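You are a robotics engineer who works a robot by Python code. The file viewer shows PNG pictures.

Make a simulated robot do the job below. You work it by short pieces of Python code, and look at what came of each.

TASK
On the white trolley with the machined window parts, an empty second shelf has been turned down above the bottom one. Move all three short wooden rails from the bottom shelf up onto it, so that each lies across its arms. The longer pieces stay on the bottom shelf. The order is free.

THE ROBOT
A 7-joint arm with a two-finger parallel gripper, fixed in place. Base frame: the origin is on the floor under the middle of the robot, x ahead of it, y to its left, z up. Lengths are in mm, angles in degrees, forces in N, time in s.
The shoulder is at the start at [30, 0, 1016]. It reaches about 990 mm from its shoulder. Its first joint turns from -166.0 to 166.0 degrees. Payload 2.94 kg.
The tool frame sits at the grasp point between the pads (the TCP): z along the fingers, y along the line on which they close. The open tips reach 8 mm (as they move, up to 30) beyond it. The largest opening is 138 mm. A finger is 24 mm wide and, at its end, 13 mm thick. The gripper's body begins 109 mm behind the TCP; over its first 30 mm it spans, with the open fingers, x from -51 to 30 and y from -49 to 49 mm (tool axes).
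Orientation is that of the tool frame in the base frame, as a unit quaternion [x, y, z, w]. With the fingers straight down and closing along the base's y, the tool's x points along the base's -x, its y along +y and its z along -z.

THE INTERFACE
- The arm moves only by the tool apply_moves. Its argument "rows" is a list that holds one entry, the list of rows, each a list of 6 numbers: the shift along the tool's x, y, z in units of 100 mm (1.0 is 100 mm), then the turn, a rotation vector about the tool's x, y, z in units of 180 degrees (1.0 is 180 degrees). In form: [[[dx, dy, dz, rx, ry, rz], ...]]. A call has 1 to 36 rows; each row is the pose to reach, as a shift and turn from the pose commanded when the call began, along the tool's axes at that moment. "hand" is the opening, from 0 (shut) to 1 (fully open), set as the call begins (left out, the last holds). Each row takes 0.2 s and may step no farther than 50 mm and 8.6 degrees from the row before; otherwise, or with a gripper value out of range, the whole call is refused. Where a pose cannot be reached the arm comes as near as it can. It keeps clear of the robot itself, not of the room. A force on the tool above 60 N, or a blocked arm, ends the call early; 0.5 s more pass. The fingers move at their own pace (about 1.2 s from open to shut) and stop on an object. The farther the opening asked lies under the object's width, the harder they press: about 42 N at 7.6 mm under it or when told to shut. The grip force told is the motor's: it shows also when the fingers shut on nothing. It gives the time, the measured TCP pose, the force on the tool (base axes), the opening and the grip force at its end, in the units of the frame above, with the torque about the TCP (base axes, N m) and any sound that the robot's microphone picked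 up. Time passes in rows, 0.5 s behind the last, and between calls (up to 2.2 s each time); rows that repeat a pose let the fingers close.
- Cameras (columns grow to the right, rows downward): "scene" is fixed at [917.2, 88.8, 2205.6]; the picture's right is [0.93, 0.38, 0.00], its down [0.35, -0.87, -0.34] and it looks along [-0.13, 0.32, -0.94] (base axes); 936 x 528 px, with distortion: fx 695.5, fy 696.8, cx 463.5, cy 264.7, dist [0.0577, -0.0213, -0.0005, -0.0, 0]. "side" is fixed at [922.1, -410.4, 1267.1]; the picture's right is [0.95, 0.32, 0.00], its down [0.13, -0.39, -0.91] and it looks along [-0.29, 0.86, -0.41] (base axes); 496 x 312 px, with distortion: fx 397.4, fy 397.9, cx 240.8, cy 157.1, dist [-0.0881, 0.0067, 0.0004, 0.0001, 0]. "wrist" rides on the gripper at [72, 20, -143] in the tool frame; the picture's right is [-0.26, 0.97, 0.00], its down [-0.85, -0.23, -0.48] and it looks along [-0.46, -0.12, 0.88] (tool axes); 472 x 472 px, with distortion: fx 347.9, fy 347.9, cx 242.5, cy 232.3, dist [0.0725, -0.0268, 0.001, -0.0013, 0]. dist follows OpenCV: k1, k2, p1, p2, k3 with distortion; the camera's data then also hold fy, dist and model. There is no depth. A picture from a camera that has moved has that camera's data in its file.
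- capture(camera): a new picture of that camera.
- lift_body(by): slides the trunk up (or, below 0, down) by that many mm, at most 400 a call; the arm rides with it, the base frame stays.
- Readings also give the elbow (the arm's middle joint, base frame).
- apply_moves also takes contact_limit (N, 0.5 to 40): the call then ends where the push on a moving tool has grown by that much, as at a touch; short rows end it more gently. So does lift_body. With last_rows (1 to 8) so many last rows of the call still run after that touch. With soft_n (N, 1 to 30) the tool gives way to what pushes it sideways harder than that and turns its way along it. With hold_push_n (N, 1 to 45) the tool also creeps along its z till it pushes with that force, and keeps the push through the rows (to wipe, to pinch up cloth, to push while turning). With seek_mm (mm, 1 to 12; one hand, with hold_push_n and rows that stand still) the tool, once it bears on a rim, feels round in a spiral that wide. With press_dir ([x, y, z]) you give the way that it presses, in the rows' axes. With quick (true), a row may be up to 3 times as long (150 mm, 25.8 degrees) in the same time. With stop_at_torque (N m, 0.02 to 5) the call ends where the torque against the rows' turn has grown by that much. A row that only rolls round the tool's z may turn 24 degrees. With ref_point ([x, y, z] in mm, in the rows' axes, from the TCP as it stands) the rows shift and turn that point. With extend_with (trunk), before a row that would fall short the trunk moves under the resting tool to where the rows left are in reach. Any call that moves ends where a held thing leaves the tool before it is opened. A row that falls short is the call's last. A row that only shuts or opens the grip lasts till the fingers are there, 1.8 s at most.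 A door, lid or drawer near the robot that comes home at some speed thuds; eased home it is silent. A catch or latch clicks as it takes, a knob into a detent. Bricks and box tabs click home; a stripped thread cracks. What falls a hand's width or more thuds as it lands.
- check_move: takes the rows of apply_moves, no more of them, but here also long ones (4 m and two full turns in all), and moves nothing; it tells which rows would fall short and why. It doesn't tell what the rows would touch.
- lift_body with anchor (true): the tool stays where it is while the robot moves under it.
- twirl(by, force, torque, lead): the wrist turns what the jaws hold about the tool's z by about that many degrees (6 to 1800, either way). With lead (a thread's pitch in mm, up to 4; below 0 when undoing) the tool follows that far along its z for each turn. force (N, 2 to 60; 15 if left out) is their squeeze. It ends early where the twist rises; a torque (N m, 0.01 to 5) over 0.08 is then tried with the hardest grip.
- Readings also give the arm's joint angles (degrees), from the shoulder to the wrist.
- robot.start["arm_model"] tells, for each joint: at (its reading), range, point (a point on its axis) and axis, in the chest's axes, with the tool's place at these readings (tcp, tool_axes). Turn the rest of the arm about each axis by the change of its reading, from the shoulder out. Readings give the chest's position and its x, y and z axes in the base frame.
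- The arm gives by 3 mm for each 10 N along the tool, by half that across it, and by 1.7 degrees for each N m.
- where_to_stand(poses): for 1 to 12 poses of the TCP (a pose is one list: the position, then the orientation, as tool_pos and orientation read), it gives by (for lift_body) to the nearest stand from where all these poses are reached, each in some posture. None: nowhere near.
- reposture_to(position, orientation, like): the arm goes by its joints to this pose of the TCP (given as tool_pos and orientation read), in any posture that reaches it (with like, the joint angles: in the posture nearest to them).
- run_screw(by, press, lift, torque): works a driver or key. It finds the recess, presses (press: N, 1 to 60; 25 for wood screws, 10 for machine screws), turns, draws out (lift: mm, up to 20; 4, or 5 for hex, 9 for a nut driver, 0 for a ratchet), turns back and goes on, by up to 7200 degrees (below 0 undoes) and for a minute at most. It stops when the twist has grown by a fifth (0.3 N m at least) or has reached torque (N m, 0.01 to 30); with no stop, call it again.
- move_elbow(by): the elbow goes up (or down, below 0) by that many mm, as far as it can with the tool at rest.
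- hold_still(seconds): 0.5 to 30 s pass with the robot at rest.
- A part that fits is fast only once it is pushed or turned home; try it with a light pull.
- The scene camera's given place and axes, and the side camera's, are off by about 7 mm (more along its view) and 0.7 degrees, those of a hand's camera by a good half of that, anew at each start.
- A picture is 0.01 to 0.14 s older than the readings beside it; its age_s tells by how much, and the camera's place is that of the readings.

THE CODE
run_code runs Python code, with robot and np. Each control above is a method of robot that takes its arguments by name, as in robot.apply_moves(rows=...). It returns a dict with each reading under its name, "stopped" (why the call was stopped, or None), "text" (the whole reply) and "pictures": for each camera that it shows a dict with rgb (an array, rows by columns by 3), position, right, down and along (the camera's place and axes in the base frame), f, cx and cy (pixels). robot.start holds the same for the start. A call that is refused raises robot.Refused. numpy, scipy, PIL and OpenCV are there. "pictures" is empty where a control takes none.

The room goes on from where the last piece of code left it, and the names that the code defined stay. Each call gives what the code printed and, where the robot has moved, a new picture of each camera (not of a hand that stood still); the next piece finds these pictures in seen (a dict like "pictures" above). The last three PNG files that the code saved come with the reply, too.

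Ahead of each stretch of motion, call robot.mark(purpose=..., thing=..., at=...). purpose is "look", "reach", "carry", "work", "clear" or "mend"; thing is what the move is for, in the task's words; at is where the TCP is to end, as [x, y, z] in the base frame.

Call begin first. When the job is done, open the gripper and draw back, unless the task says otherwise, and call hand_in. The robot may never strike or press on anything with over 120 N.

Request:
begin()

```text
The code runs in /workdir/runs/start0.
clock: 0.0
tool_pos: [280.0, 423.8, 996.6]
orientation: [0.0, 1.0, 0.0, 0.0]
ft_force: [1.2, -0.2, -0.2]
torque: [-0.01, 0.01, 0.0]
gripper_width: 138.4
gripper_force: 0.1
joint angles: [-56.7, 19.1, 3.5, 89.3, -1.2, 71.7, 60.3]
elbow: [111.0, 126.2, 1345.9]
trunk travel left (down, up): [-236.0, 217.0]
chest position: [-0.7, 0.3, 1015.0]
chest axes: [[1.0, 0.0, 0.0], [0.0, 1.0, 0.0], [0.0, 0.0, 1.0]]
at 0 s; pictures: scene, wrist, side
```

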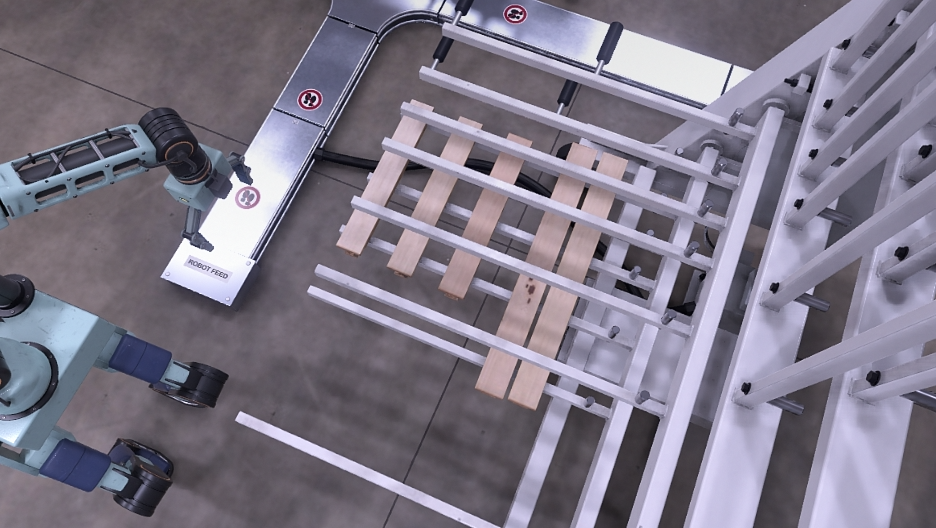

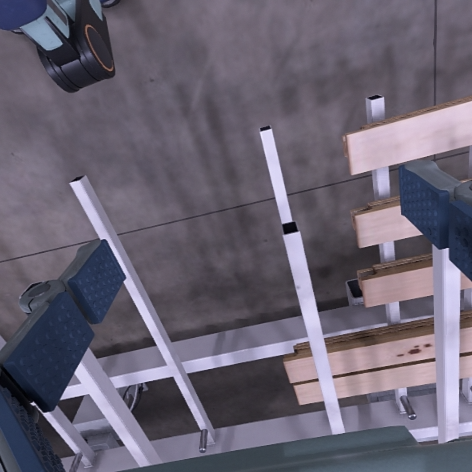

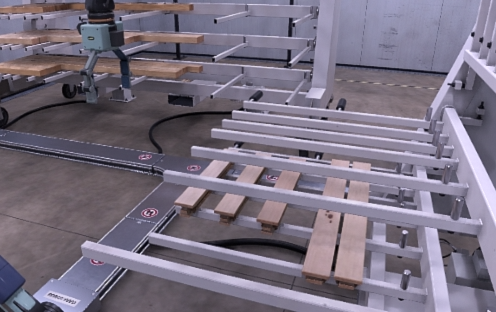

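```python
import cv2, json
from PIL import Image
S=robot.start
print({k:v for k,v in S.items() if k not in('pictures',)})
for k,p in S['pictures'].items():
    print(k,{a:b for a,b in p.items() if a!='rgb'})
def save(name,rgb,box=None,s=2):
    im=Image.fromarray(rgb)
    if box: im=im.crop(box)
    im=im.resize((int(im.width*s),int(im.height*s)),Image.BICUBIC)
    im.save(name)
P0=S['pictures']
save('a.png',P0['scene']['rgb'],(280,0,800,440),3)
save('b.png',P0['side']['rgb'],None,3)
save('c.png',P0['wrist']['rgb'],None,2.5)
```

```text
{'stopped': None, 'text': 'clock: 0.0\ntool_pos: [280.0, 423.8, 996.6]\norientation: [0.0, 1.0, 0.0, 0.0]\nft_force: [1.2, -0.2, -0.2]\ntorque: [-0.01, 0.01, 0.0]\ngripper_width: 138.4\ngripper_force: 0.1\njoint angles: [-56.7, 19.1, 3.5, 89.3, -1.2, 71.7, 60.3]\nelbow: [111.0, 126.2, 1345.9]\ntrunk travel left (down, up): [-236.0, 217.0]\nchest position: [-0.7, 0.3, 1015.0]\nchest axes: [[1.0, 0.0, 0.0], [0.0, 1.0, 0.0], [0.0, 0.0, 1.0]]', 'clock': 0.0, 'tool_pos': [280.0, 423.8, 996.6], 'orientation': [0.0, 1.0, 0.0, 0.0], 'ft_force': [1.2, -0.2, -0.2], 'torque': [-0.01, 0.01, 0.0], 'gripper_width': 138.4, 'gripper_force': 0.1, 'joint angles': [-56.7, 19.1, 3.5, 89.3, -1.2, 71.7, 60.3], 'elbow': [111.0, 126.2, 1345.9], 'trunk travel left (down, up)': [-236.0, 217.0], 'chest position': [-0.7, 0.3, 1015.0], 'chest axes': [[1.0, 0.0, 0.0], [0.0, 1.0, 0.0], [0.0, 0.0, 1.0]], 'arm_model': {'at': [-56.7, 19.05, 3.46, 89.26, -1.17, 71.71, 60.33], 'range': [[-164.0, 164.0], [-84.0, 118.0], [-147.0, 147.0], [2.0, 147.0], [-164.0, 164.0], [-115.0, 115.0], [-172.0, 172.0]], 'point': [[30.0, 0.0, -140.0], [30.0, 0.0, 0.0], [49.4, 29.5, 102.1], [110.5, 126.3, 329.1], [169.1, 227.7, 326.5], [280.9, 424.1, 251.8], [280.9, 424.1, 181.8]], 'axis': [[0.0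, 0.0, -1.0], [-0.8358, 0.5491, 0.0], [0.1792, 0.2729, 0.9452], [-0.8656, 0.5004, 0.0197], [0.4699, 0.8251, -0.3136], [-0.8689, 0.495, 0.0003], [-0.0001, 0.0004, -1.0]], 'slides': [False, False, False, False, False, False, False], 'tcp': [280.9, 424.2, -20.2], 'tool_axes': [[-1.0, -0.0001, 0.0001], [-0.0001, 1.0, 0.0004], [-0.0001, 0.0004, -1.0]]}}
scene {'position': array([ 917.2,   88.8, 2205.6]), 'right': array([0.9268, 0.3756, 0.    ]), 'down': array([ 0.3531, -0.8711, -0.3413]), 'along': array([-0.1282,  0.3163, -0.94  ]), 'f': 695.5, 'cx': 463.5, 'cy': 264.7, 'fy': 696.8, 'dist': array([ 0.0577, -0.0213, -0.0005, -0.    ,  0.    ]), 'model': 'radial', 'age_s': 0.039}
wrist {'position': array([ 208.5,  443.8, 1138.7]), 'right': array([ 2.610e-01,  9.653e-01, -1.000e-04]), 'down': array([ 0.8497, -0.2296,  0.4745]), 'along': array([ 0.4581, -0.124 , -0.8802]), 'f': 347.9, 'cx': 242.5, 'cy': 232.3, 'fy': 347.9, 'dist': array([ 0.0725, -0.0268,  0.001 , -0.0013,  0.    ]), 'model': 'radial', 'age_s': 0.031}
side {'position': array([ 922.1, -410.4, 1267.1]), 'right': array([0.9491, 0.315 , 0.    ]), 'down': array([ 0.1307, -0.3939, -0.9098]), 'along': array([-0.2866,  0.8635, -0.415 ]), 'f': 397.4, 'cx': 240.8, 'cy': 157.1, 'fy': 397.9, 'dist': array([-0.0881,  0.0067,  0.0004,  0.0001,  0.    ]), 'model': 'radial', 'age_s': 0.032}
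at 0 s; pictures: a.png, b.png, c.png
```

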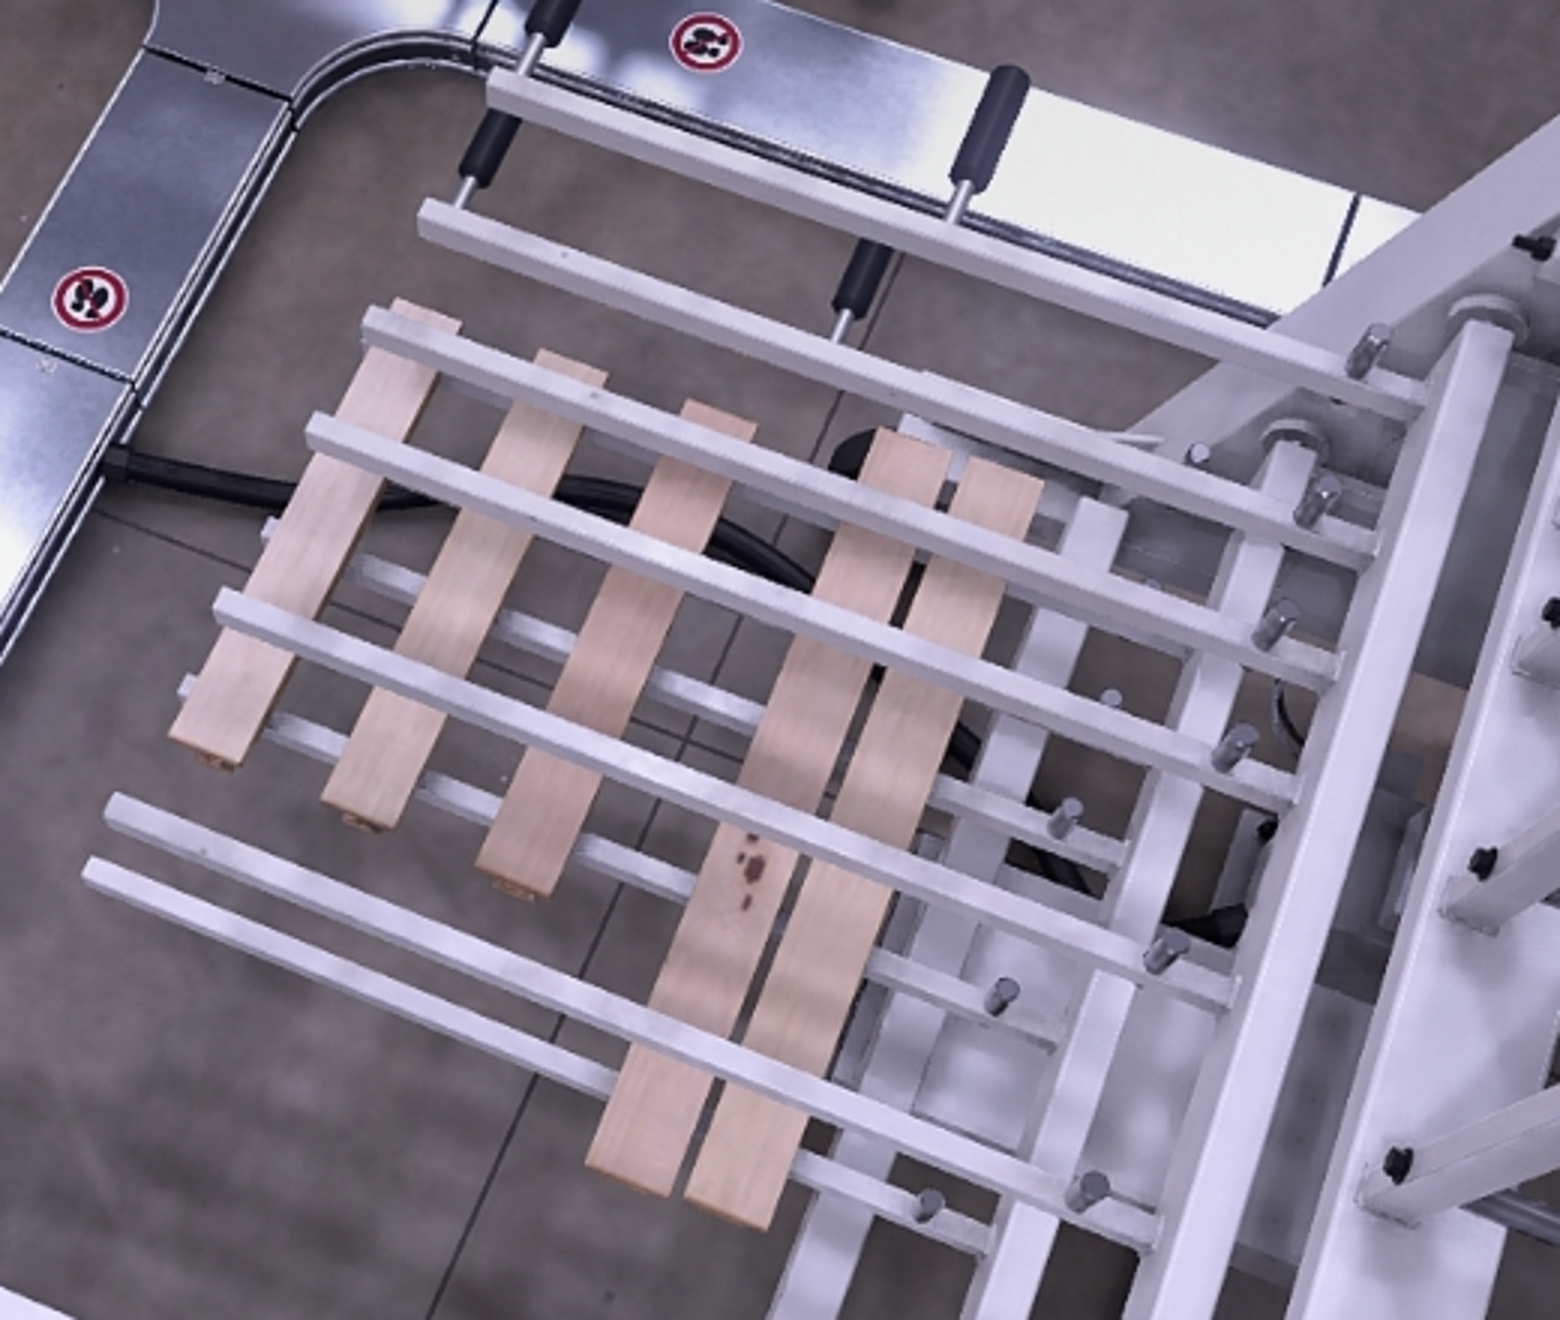

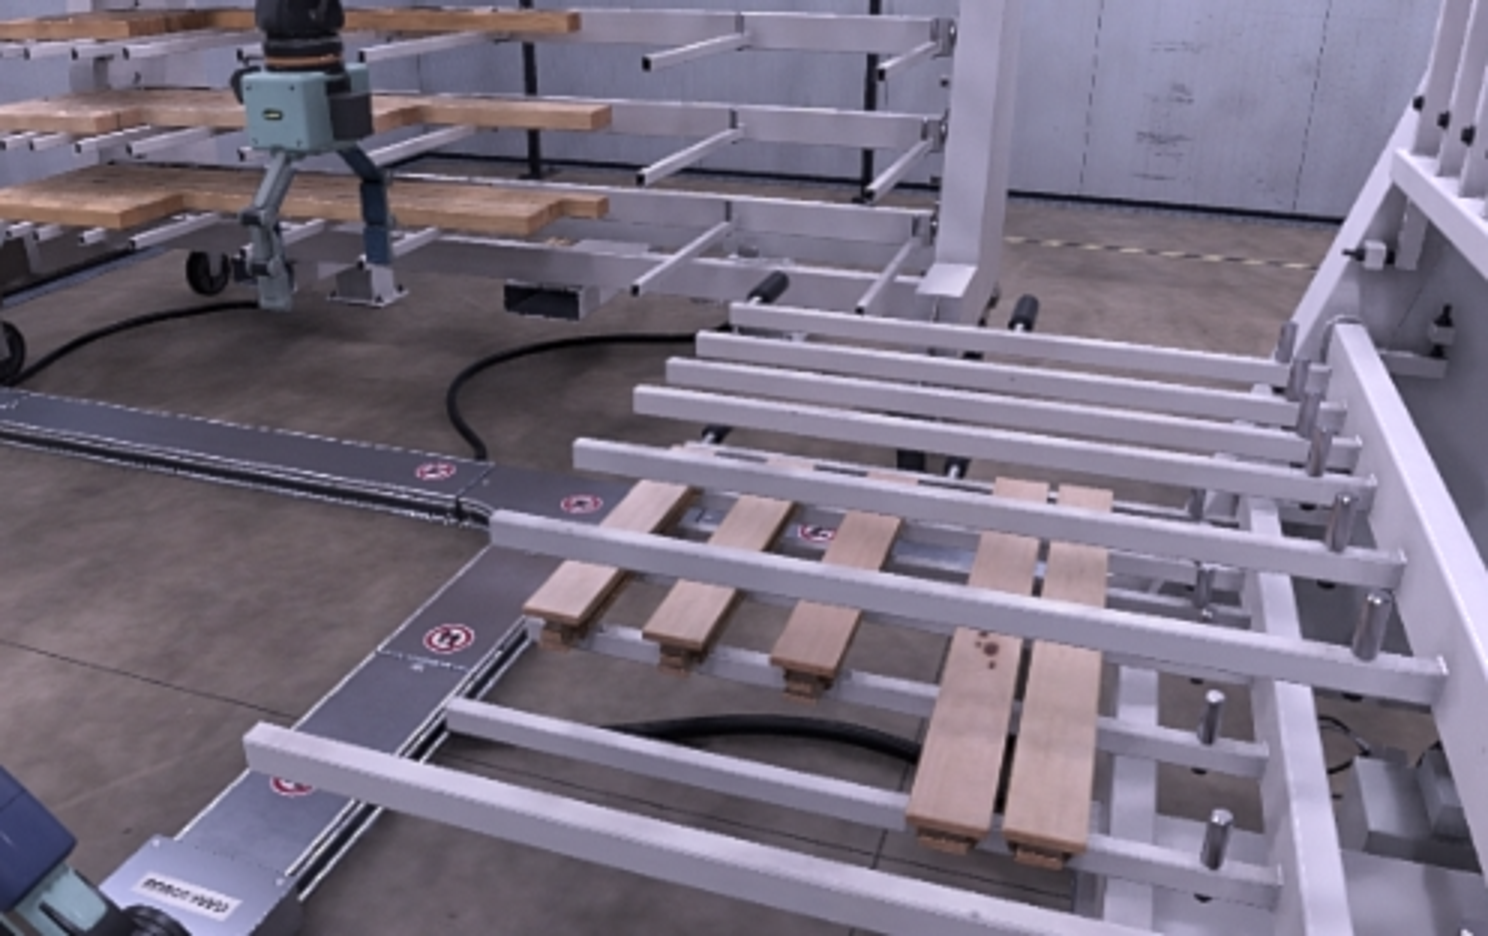

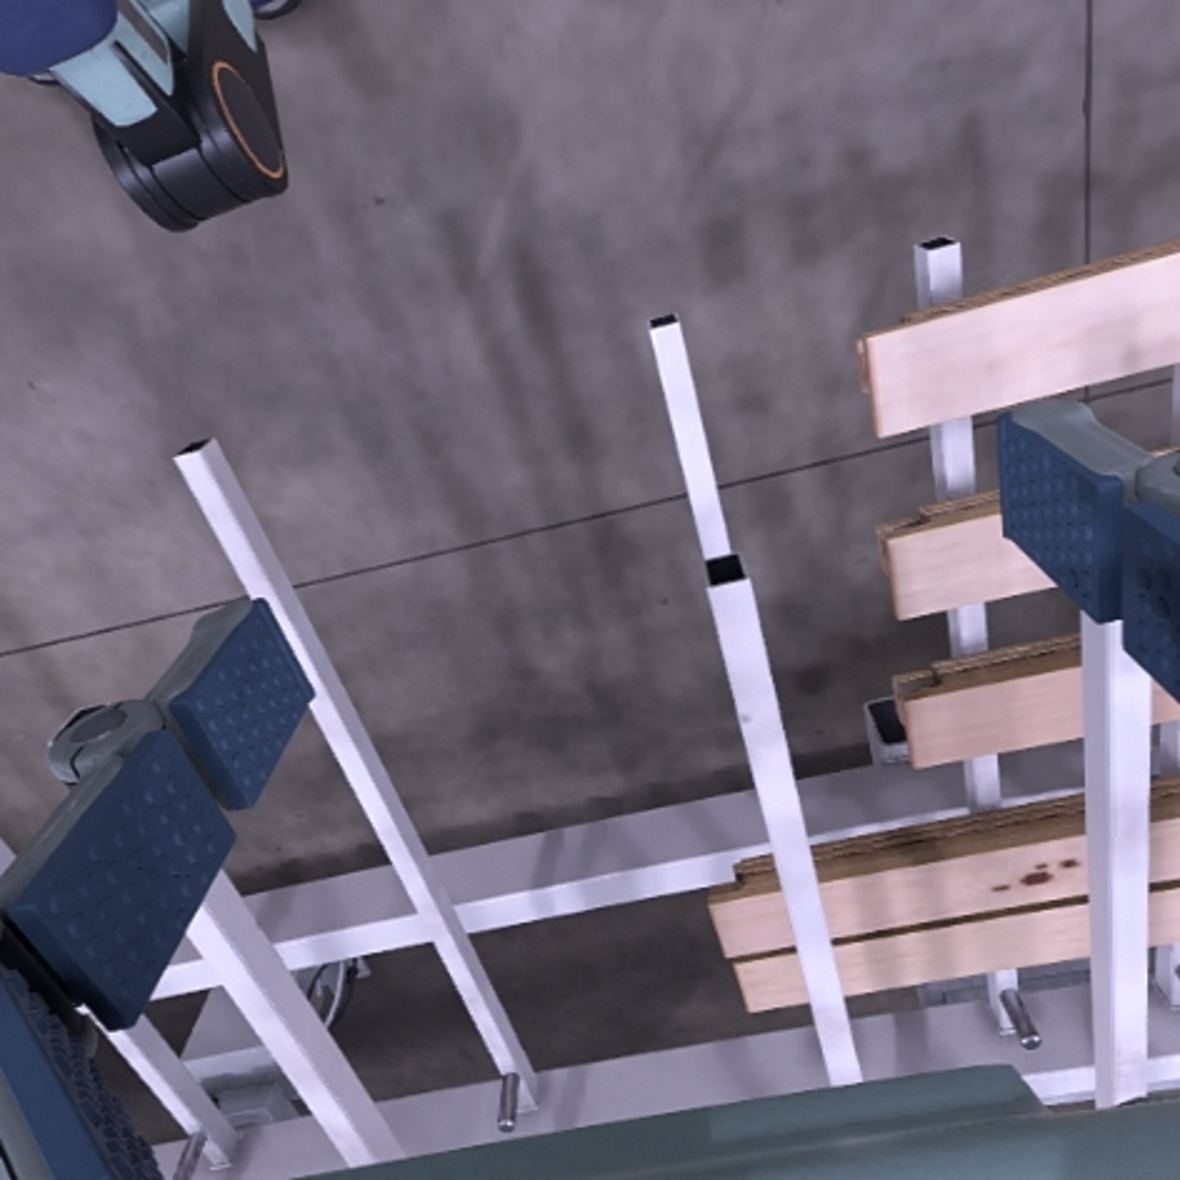

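```python
from scipy.spatial.transform import Rotation as R
from PIL import ImageDraw
def Kd(p): return np.array([[p['f'],0,p['cx']],[0,p.get('fy',p['f']),p['cy']],[0,0,1.]]),np.array(p['dist'],float)
def ray(p,u,v):
    K,d=Kd(p)
    x,y=cv2.undistortPoints(np.array([[[u,v]]],float),K,d)[0,0]
    r=x*np.array(p['right'])+y*np.array(p['down'])+np.array(p['along'])
    return np.array(p['position'],float),r/np.linalg.norm(r)
def proj(p,X):
    X=np.atleast_2d(np.array(X,float)); K,d=Kd(p)
    M=np.array([p['right'],p['down'],p['along']])
    c=(X-np.array(p['position']))@M.T
    uv,_=cv2.projectPoints(c,np.zeros(3),np.zeros(3),K,d)
    return uv[:,0,:]
def tri(obs):
    A=np.zeros((3,3));b=np.zeros(3);rs=[]
    for p,u,v in obs:
        o,r=ray(p,u,v);M=np.eye(3)-np.outer(r,r);A+=M;b+=M@o;rs.append((o,r))
    X=np.linalg.solve(A,b)
    return X.round(1),[round(float(np.linalg.norm(np.cross(X-o,r))),1) for o,r in rs]
def onz(p,u,v,z):
    o,r=ray(p,u,v);return (o+r*(z-o[2])/r[2]).round(1)
def grid(name,rgb,box,s,step=10,pts=None):
    im=Image.fromarray(rgb).crop(box);im=im.resize((int(im.width*s),int(im.height*s)),Image.BICUBIC)
    d=ImageDraw.Draw(im)
    for u in range((box[0]//step+1)*step,box[2],step):
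        x=(u-box[0]+.5)*s;d.line([x,0,x,8],fill=(255,255,0));d.text((x+2,8),str(u),fill=(255,255,0))
        for v in range((box[1]//step+1)*step,box[3],step):
            y=(v-box[1]+.5)*s;d.ellipse([x-1,y-1,x+1,y+1],fill=(0,255,0))
    for v in range((box[1]//step+1)*step,box[3],step):
        y=(v-box[1]+.5)*s;d.line([0,y,8,y],fill=(255,255,0));d.text((10,y-4),str(v),fill=(255,255,0))
    if pts is not None:
        for u,v in pts:
            x=(u-box[0]+.5)*s;y=(v-box[1]+.5)*s;d.ellipse([x-3,y-3,x+3,y+3],outline=(255,0,0))
    im.save(name)
grid('a.png',P0['scene']['rgb'],(295,150,475,310),8)
grid('b.png',P0['side']['rgb'],(140,120,320,260),8)
grid('c.png',P0['wrist']['rgb'],(250,85,472,320),6)
```

```text
at 0 s; pictures: a.png, b.png, c.png
```

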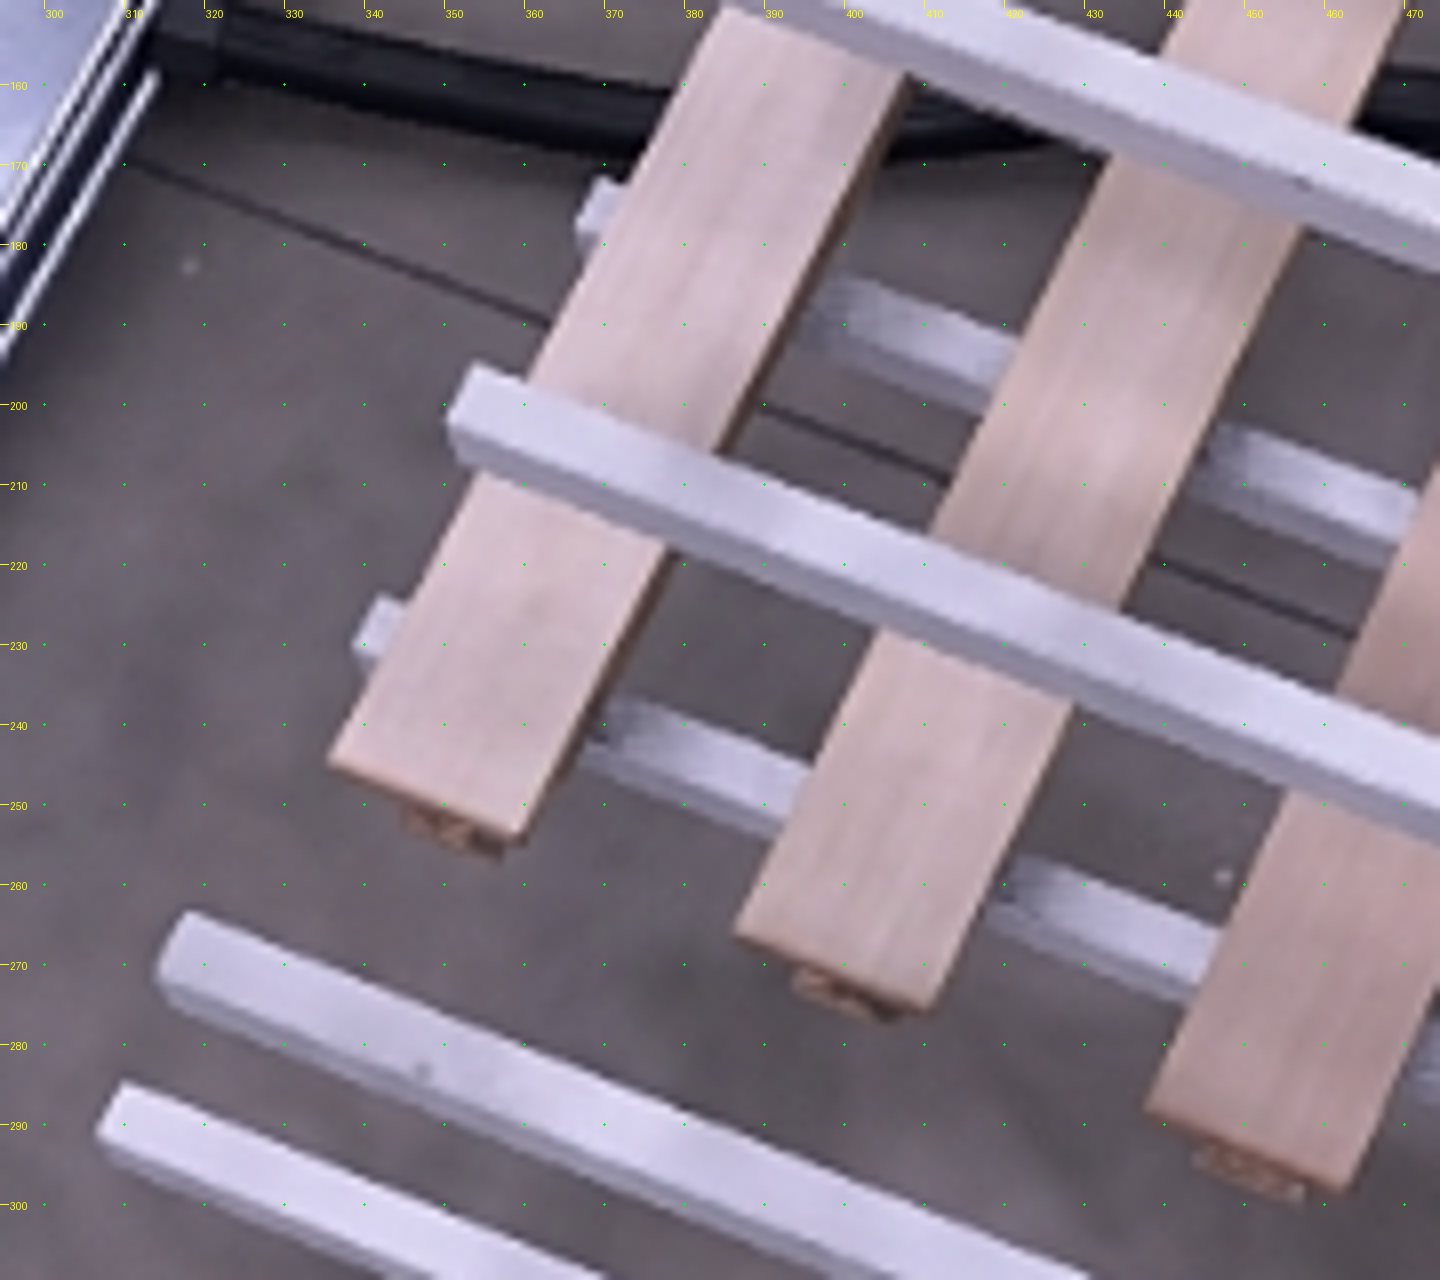

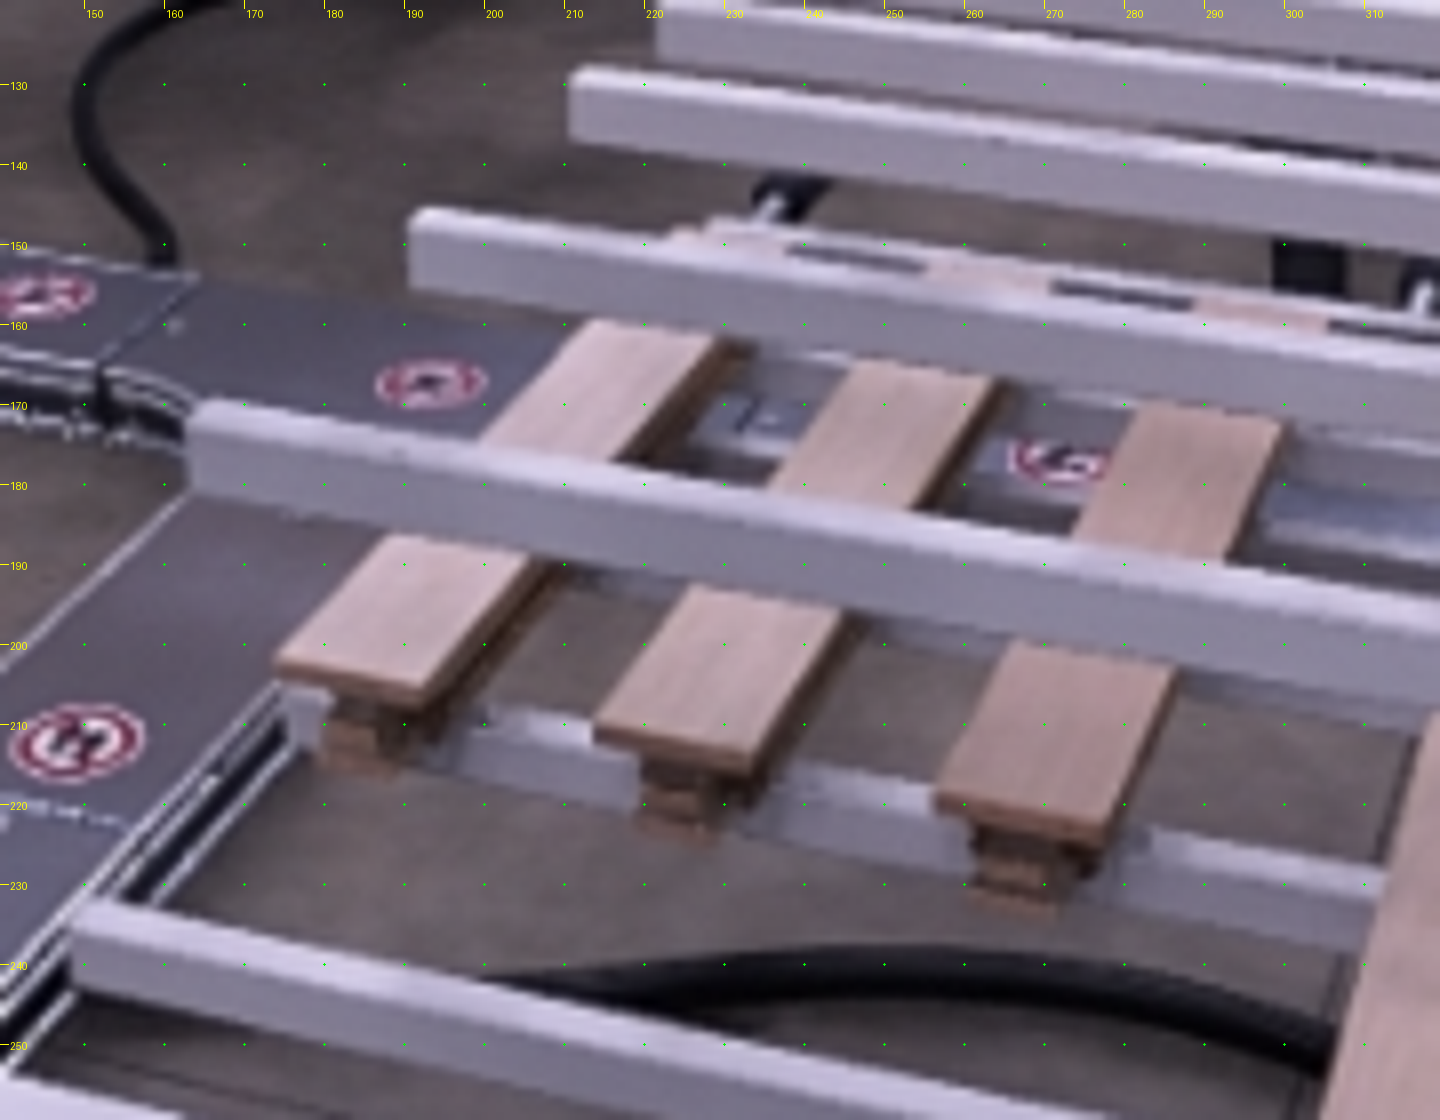

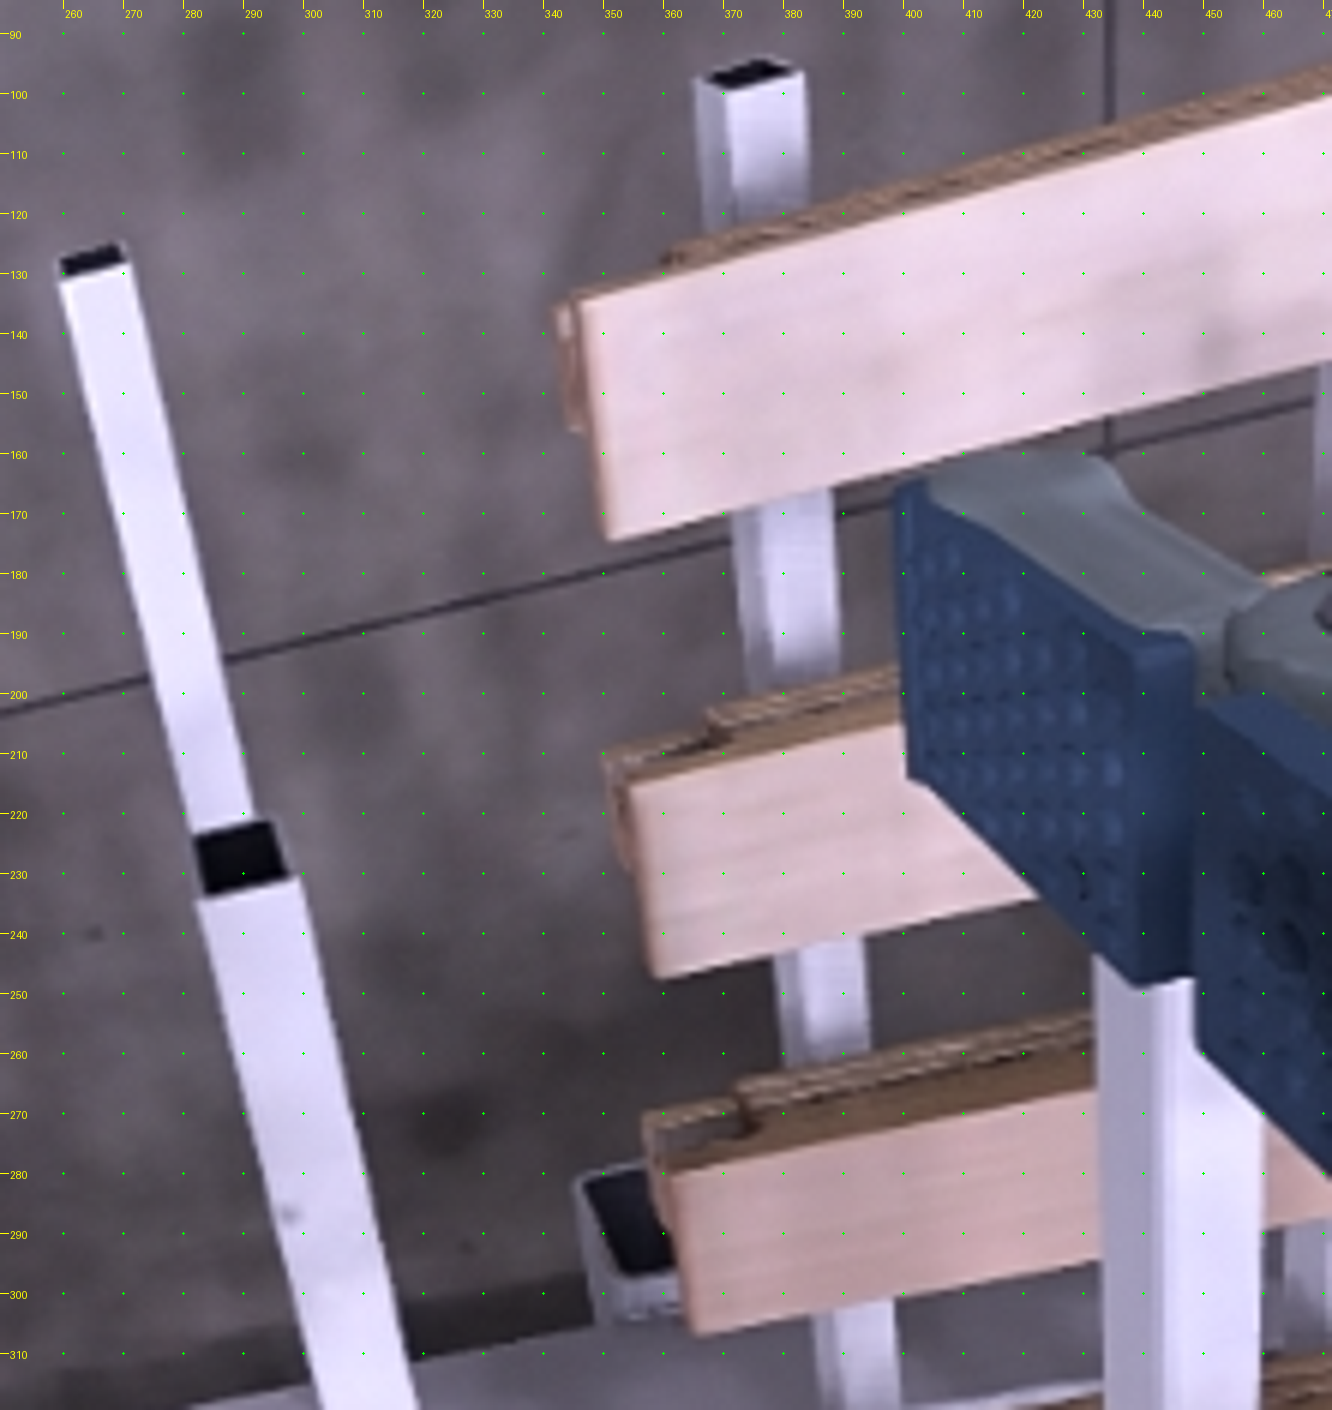

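```python
sc,sd,wr=P0['scene'],P0['side'],P0['wrist']
F={
'r1l':[(335.6,244.5),(173.9,201.9),(346.3,134.8)],
'r1r':[(359.5,253.6),(192,205.75),(351.3,174.7)],
'r2l':[(386.4,265.75),(213.75,210.4),(354.5,215.5)],
'r2r':[(411,275.5),(233.25,213.9),(359.2,247.7)],
'r3l':[(437.75,287.75),(256.5,218.6),(361.5,280.3)],
'r3r':[(463,297.75),(278,222.6),(365.7,307.2)],
'U1n':[(314.1,270.75),(162.9,172.25),(282.5,234.5)],
'U1f':[(318,263.25),(165.1,169.4),(299.2,230.7)],
'U2n':[(350.4,201.75),(190.6,147.4),None],
'U2f':[(354,194.75),(192.6,145.4),None],
'L1n':[(306.6,291),(148.5,234.75),(259.3,131.7)],
'L1f':[(310.1,284.5),(151.4,231.6),(271.2,128.3)],
'L2n':[(338.75,229.75),None,(371,99.8)],
'L2f':[(342,223.9),None,(383.5,96.5)],
}
for k,v in F.items():
    ob=[(c,*q) for c,q in zip((sc,sd,wr),v) if q]
    print(k,tri(ob), [tri([ob[i],ob[j]])[0] for i in range(len(ob)) for j in range(i)] if len(ob)>2 else '')
grid('a.png',P0['scene']['rgb'],(370,10,560,180),8)
grid('b.png',P0['side']['rgb'],(190,80,380,200),8)
grid('c.png',P0['scene']['rgb'],(560,90,800,440),4.5,20)
```

```text
r1l (array([374.4, 563. , 601.6]), [10.7, 6.9, 6.8]) [array([384.7, 552.7, 616.3]), array([375.7, 568.5, 572.8]), array([368.6, 564.6, 605.5])]
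r1r (array([439.2, 563.4, 600. ]), [10.3, 7.0, 5.8]) [array([447.6, 553.8, 613.7]), array([442.7, 567.9, 576.3]), array([433.3, 564.6, 604. ])]
r2l (array([514.2, 560.2, 599.1]), [10.0, 7.2, 5.8]) [array([521.9, 550. , 613.8]), array([518.8, 563.6, 578.5]), array([508.3, 562.1, 602.7])]
r2r (array([579.9, 560. , 599.7]), [10.7, 7.8, 5.5]) [array([586.5, 549.3, 614.6]), array([586.1, 563.1, 580.6]), array([573.2, 562.1, 603.5])]
r3l (array([653.8, 556.4, 599.6]), [10.1, 7.7, 5.8]) [array([659.6, 545. , 615.6]), array([659.9, 558.5, 582.4]), array([647.6, 559.2, 602.6])]
r3r (array([720.4, 556.4, 599.7]), [10.1, 7.6, 5.5]) [array([725. , 544.9, 615.3]), array([727.2, 558.1, 584.1]), array([714.3, 559.5, 602.4])]
U1n (array([418.6, 437.5, 775.9]), [7.7, 6.1, 5.2]) [array([425.9, 430.9, 786.1]), array([421.2, 438. , 760.9]), array([413.2, 439.5, 779.1])]
U1f (array([417.6, 456.5, 775.9]), [8.7, 6.7, 4.5]) [array([424.5, 449.1, 785.7]), array([421.3, 458. , 760.4]), array([411.5, 458.4, 779.6])]
U2n (array([427.4, 608. , 787. ]), [5.7, 5.7]) 
U2f (array([426.3, 626.9, 785.9]), [6.5, 6.5]) 
L1n (array([346.3, 437.6, 552.3]), [9.7, 6.2, 7.2]) [array([357.3, 429.4, 567.4]), array([345.9, 438.4, 523.9]), array([341.1, 439.6, 555.7])]
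L1f (array([346. , 456.9, 550.9]), [10.1, 6.2, 6.8]) [array([357. , 447.8, 566.4]), array([345.9, 458.7, 521.5]), array([340.7, 459.2, 554.4])]
L2n (array([346.3, 626.4, 515.8]), [1.7, 1.7]) 
L2f (array([346.8, 645.7, 515.6]), [2.6, 2.6])
at 0 s; pictures: a.png, b.png, c.png
```

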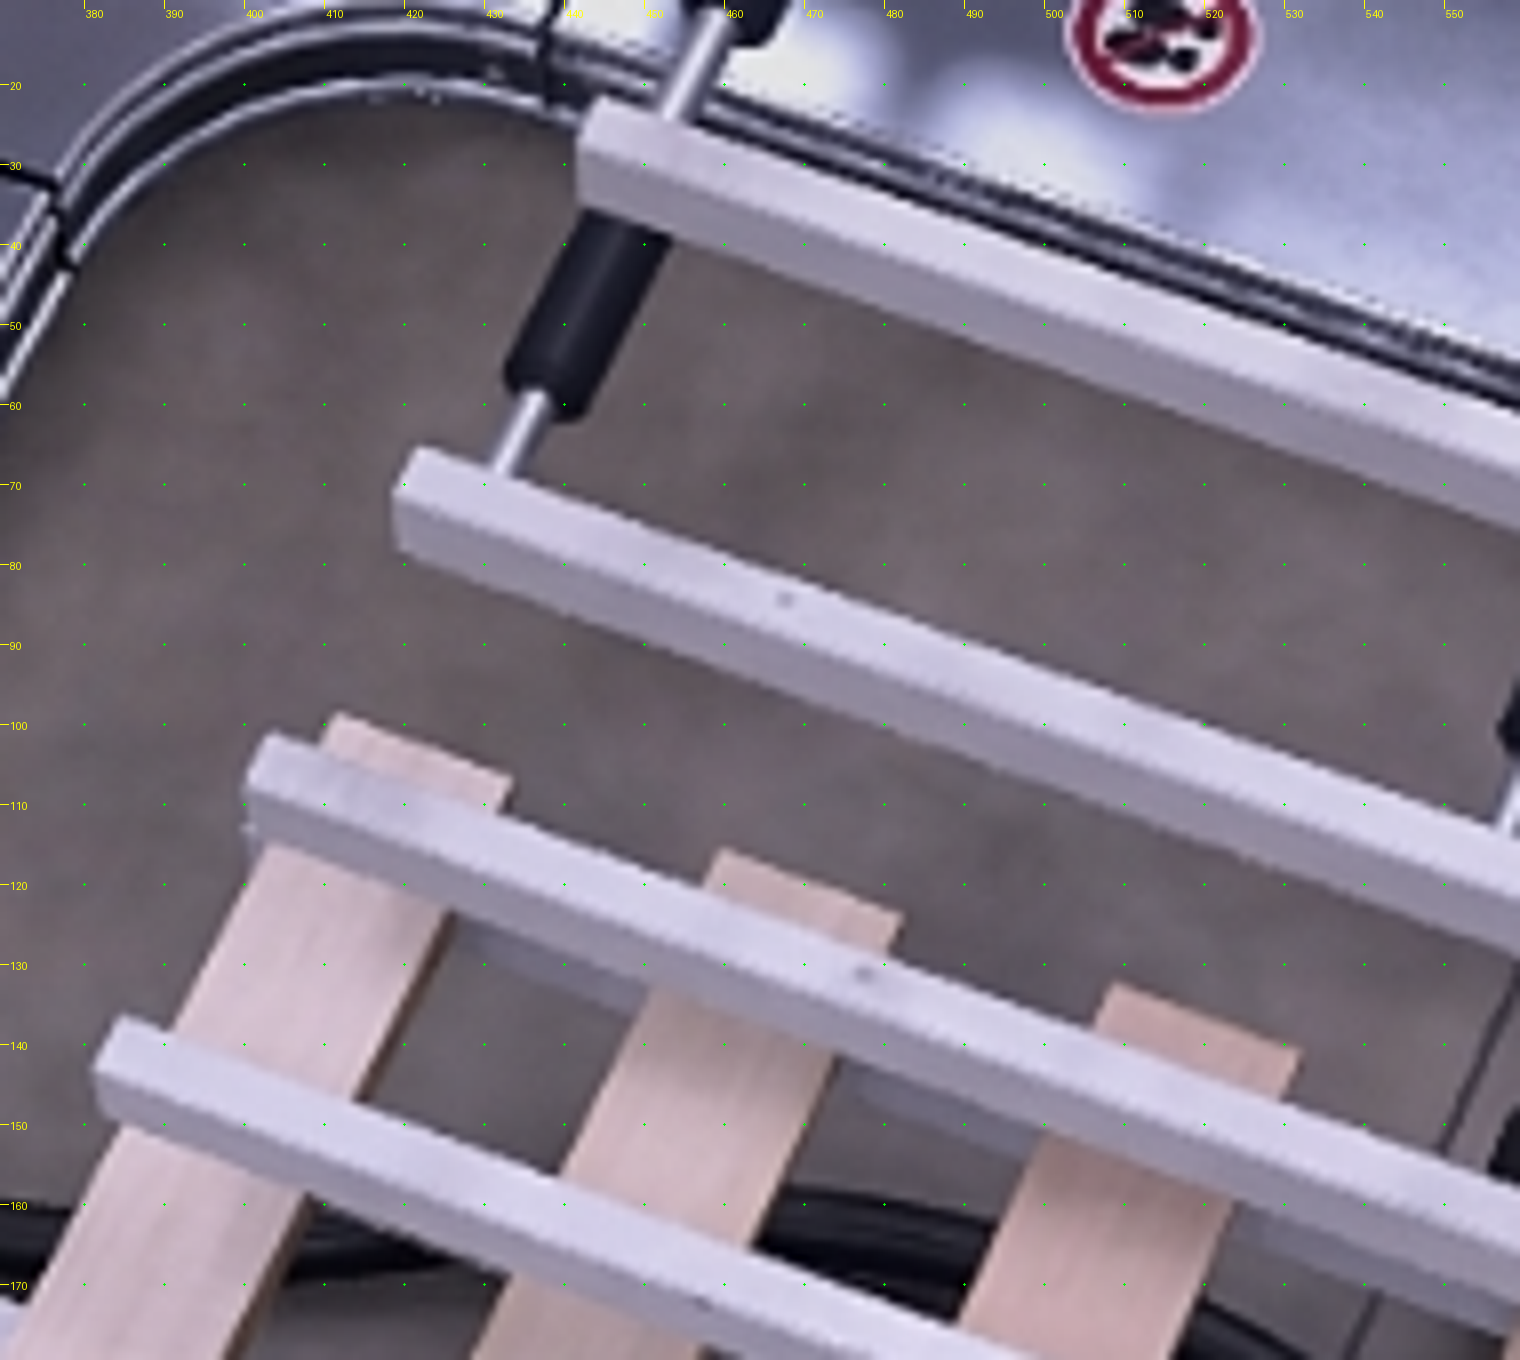

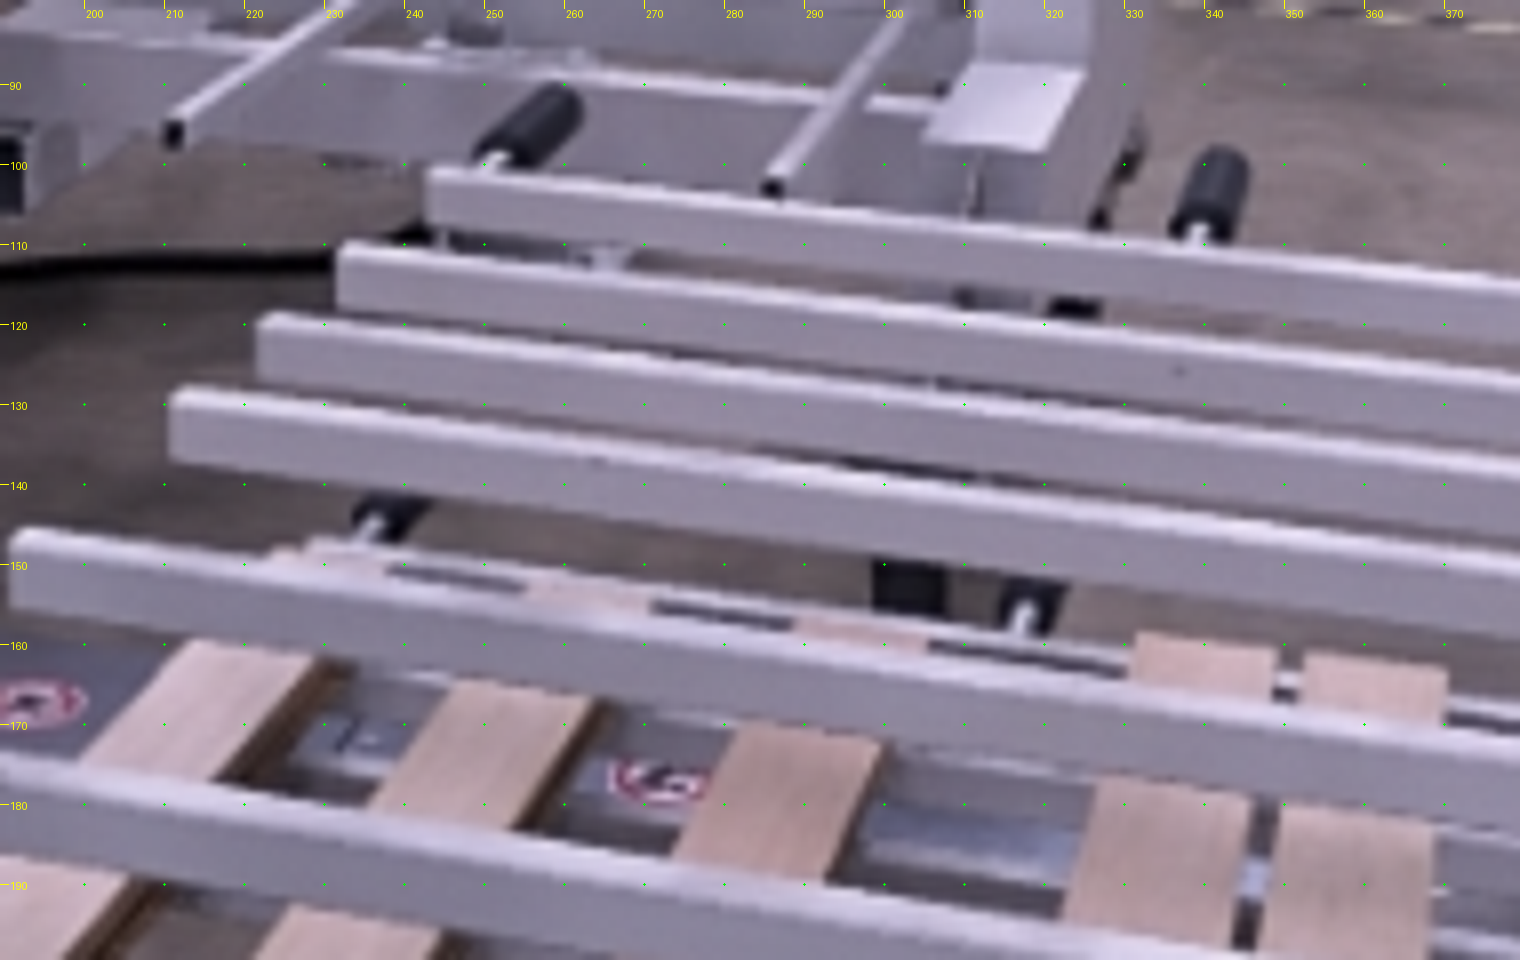

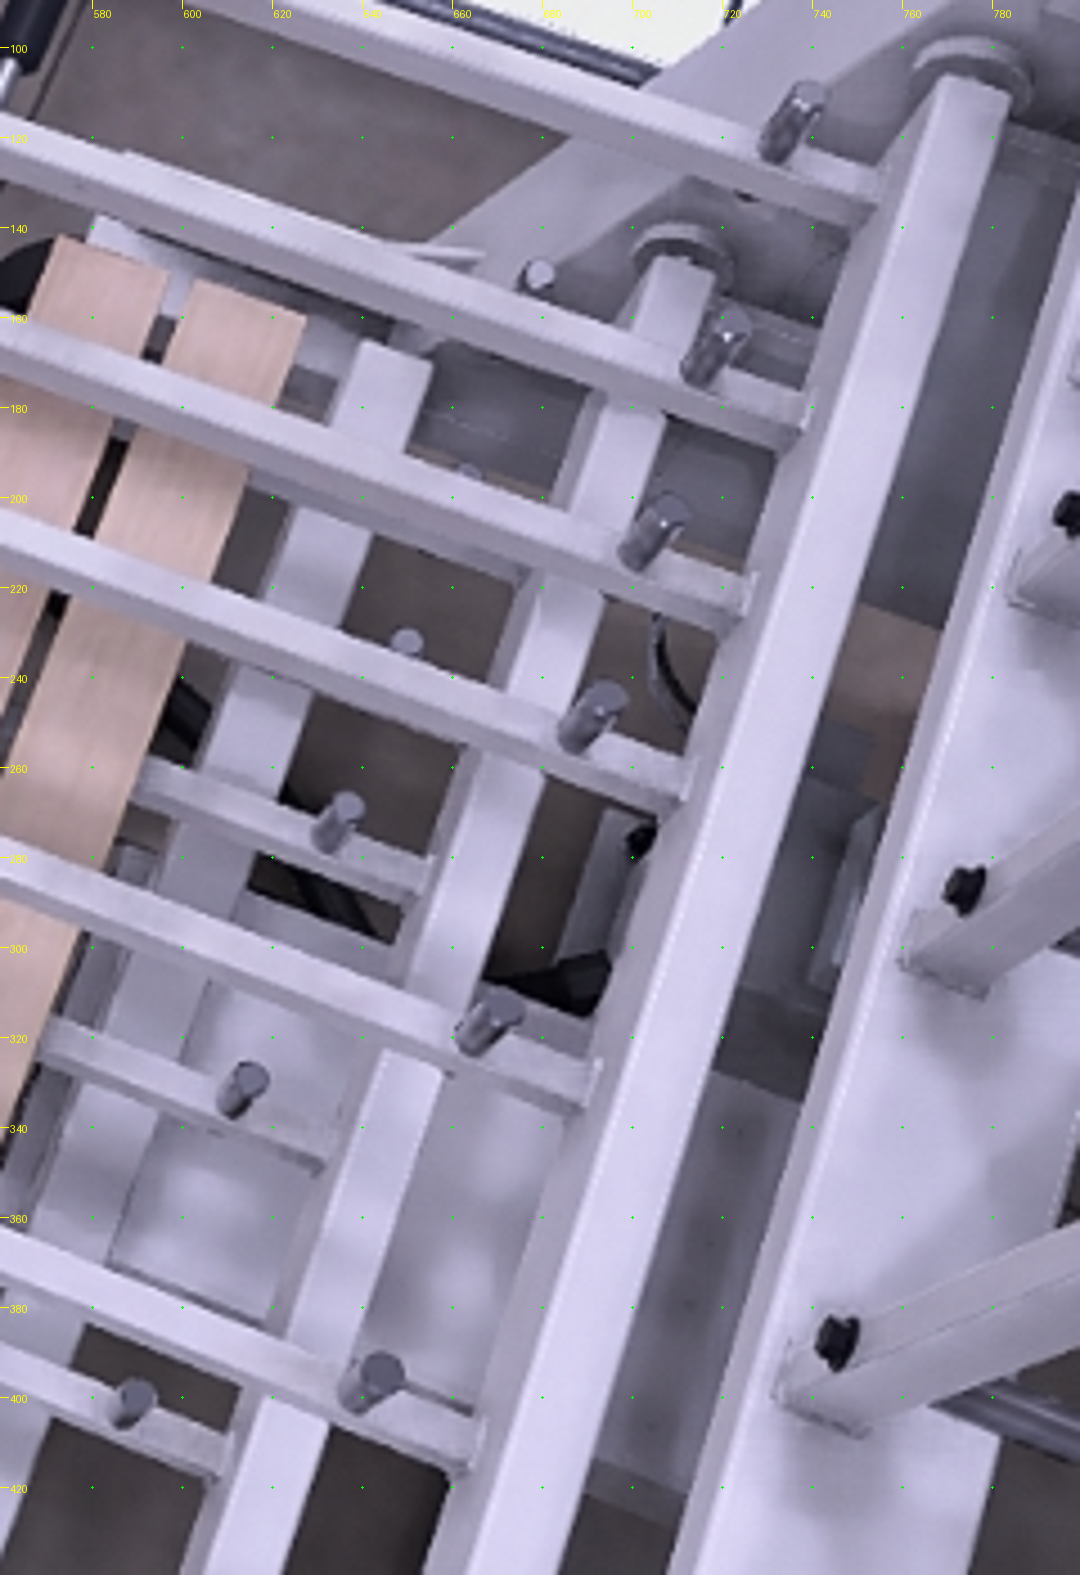

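```python
def avgcap(cam,n=6):
    ps=[robot.capture(camera=cam)['pictures'][cam] for _ in range(n)]
    p=dict(ps[-1]);p['rgb']=np.mean([q['rgb'].astype(float) for q in ps],0).round().astype(np.uint8);return p
r=robot.capture(camera='scene');print(r.keys(), r['text'])
grid('a.png',sc['rgb'],(120,95,275,265),8)
grid('b.png',sd['rgb'],(60,0,150,115),12)
grid('c.png',sd['rgb'],(245,190,375,300),11)
```

```text
dict_keys(['stopped', 'text', 'taken', 'pictures']) taken
at 0 s; pictures: a.png, b.png, c.png
```

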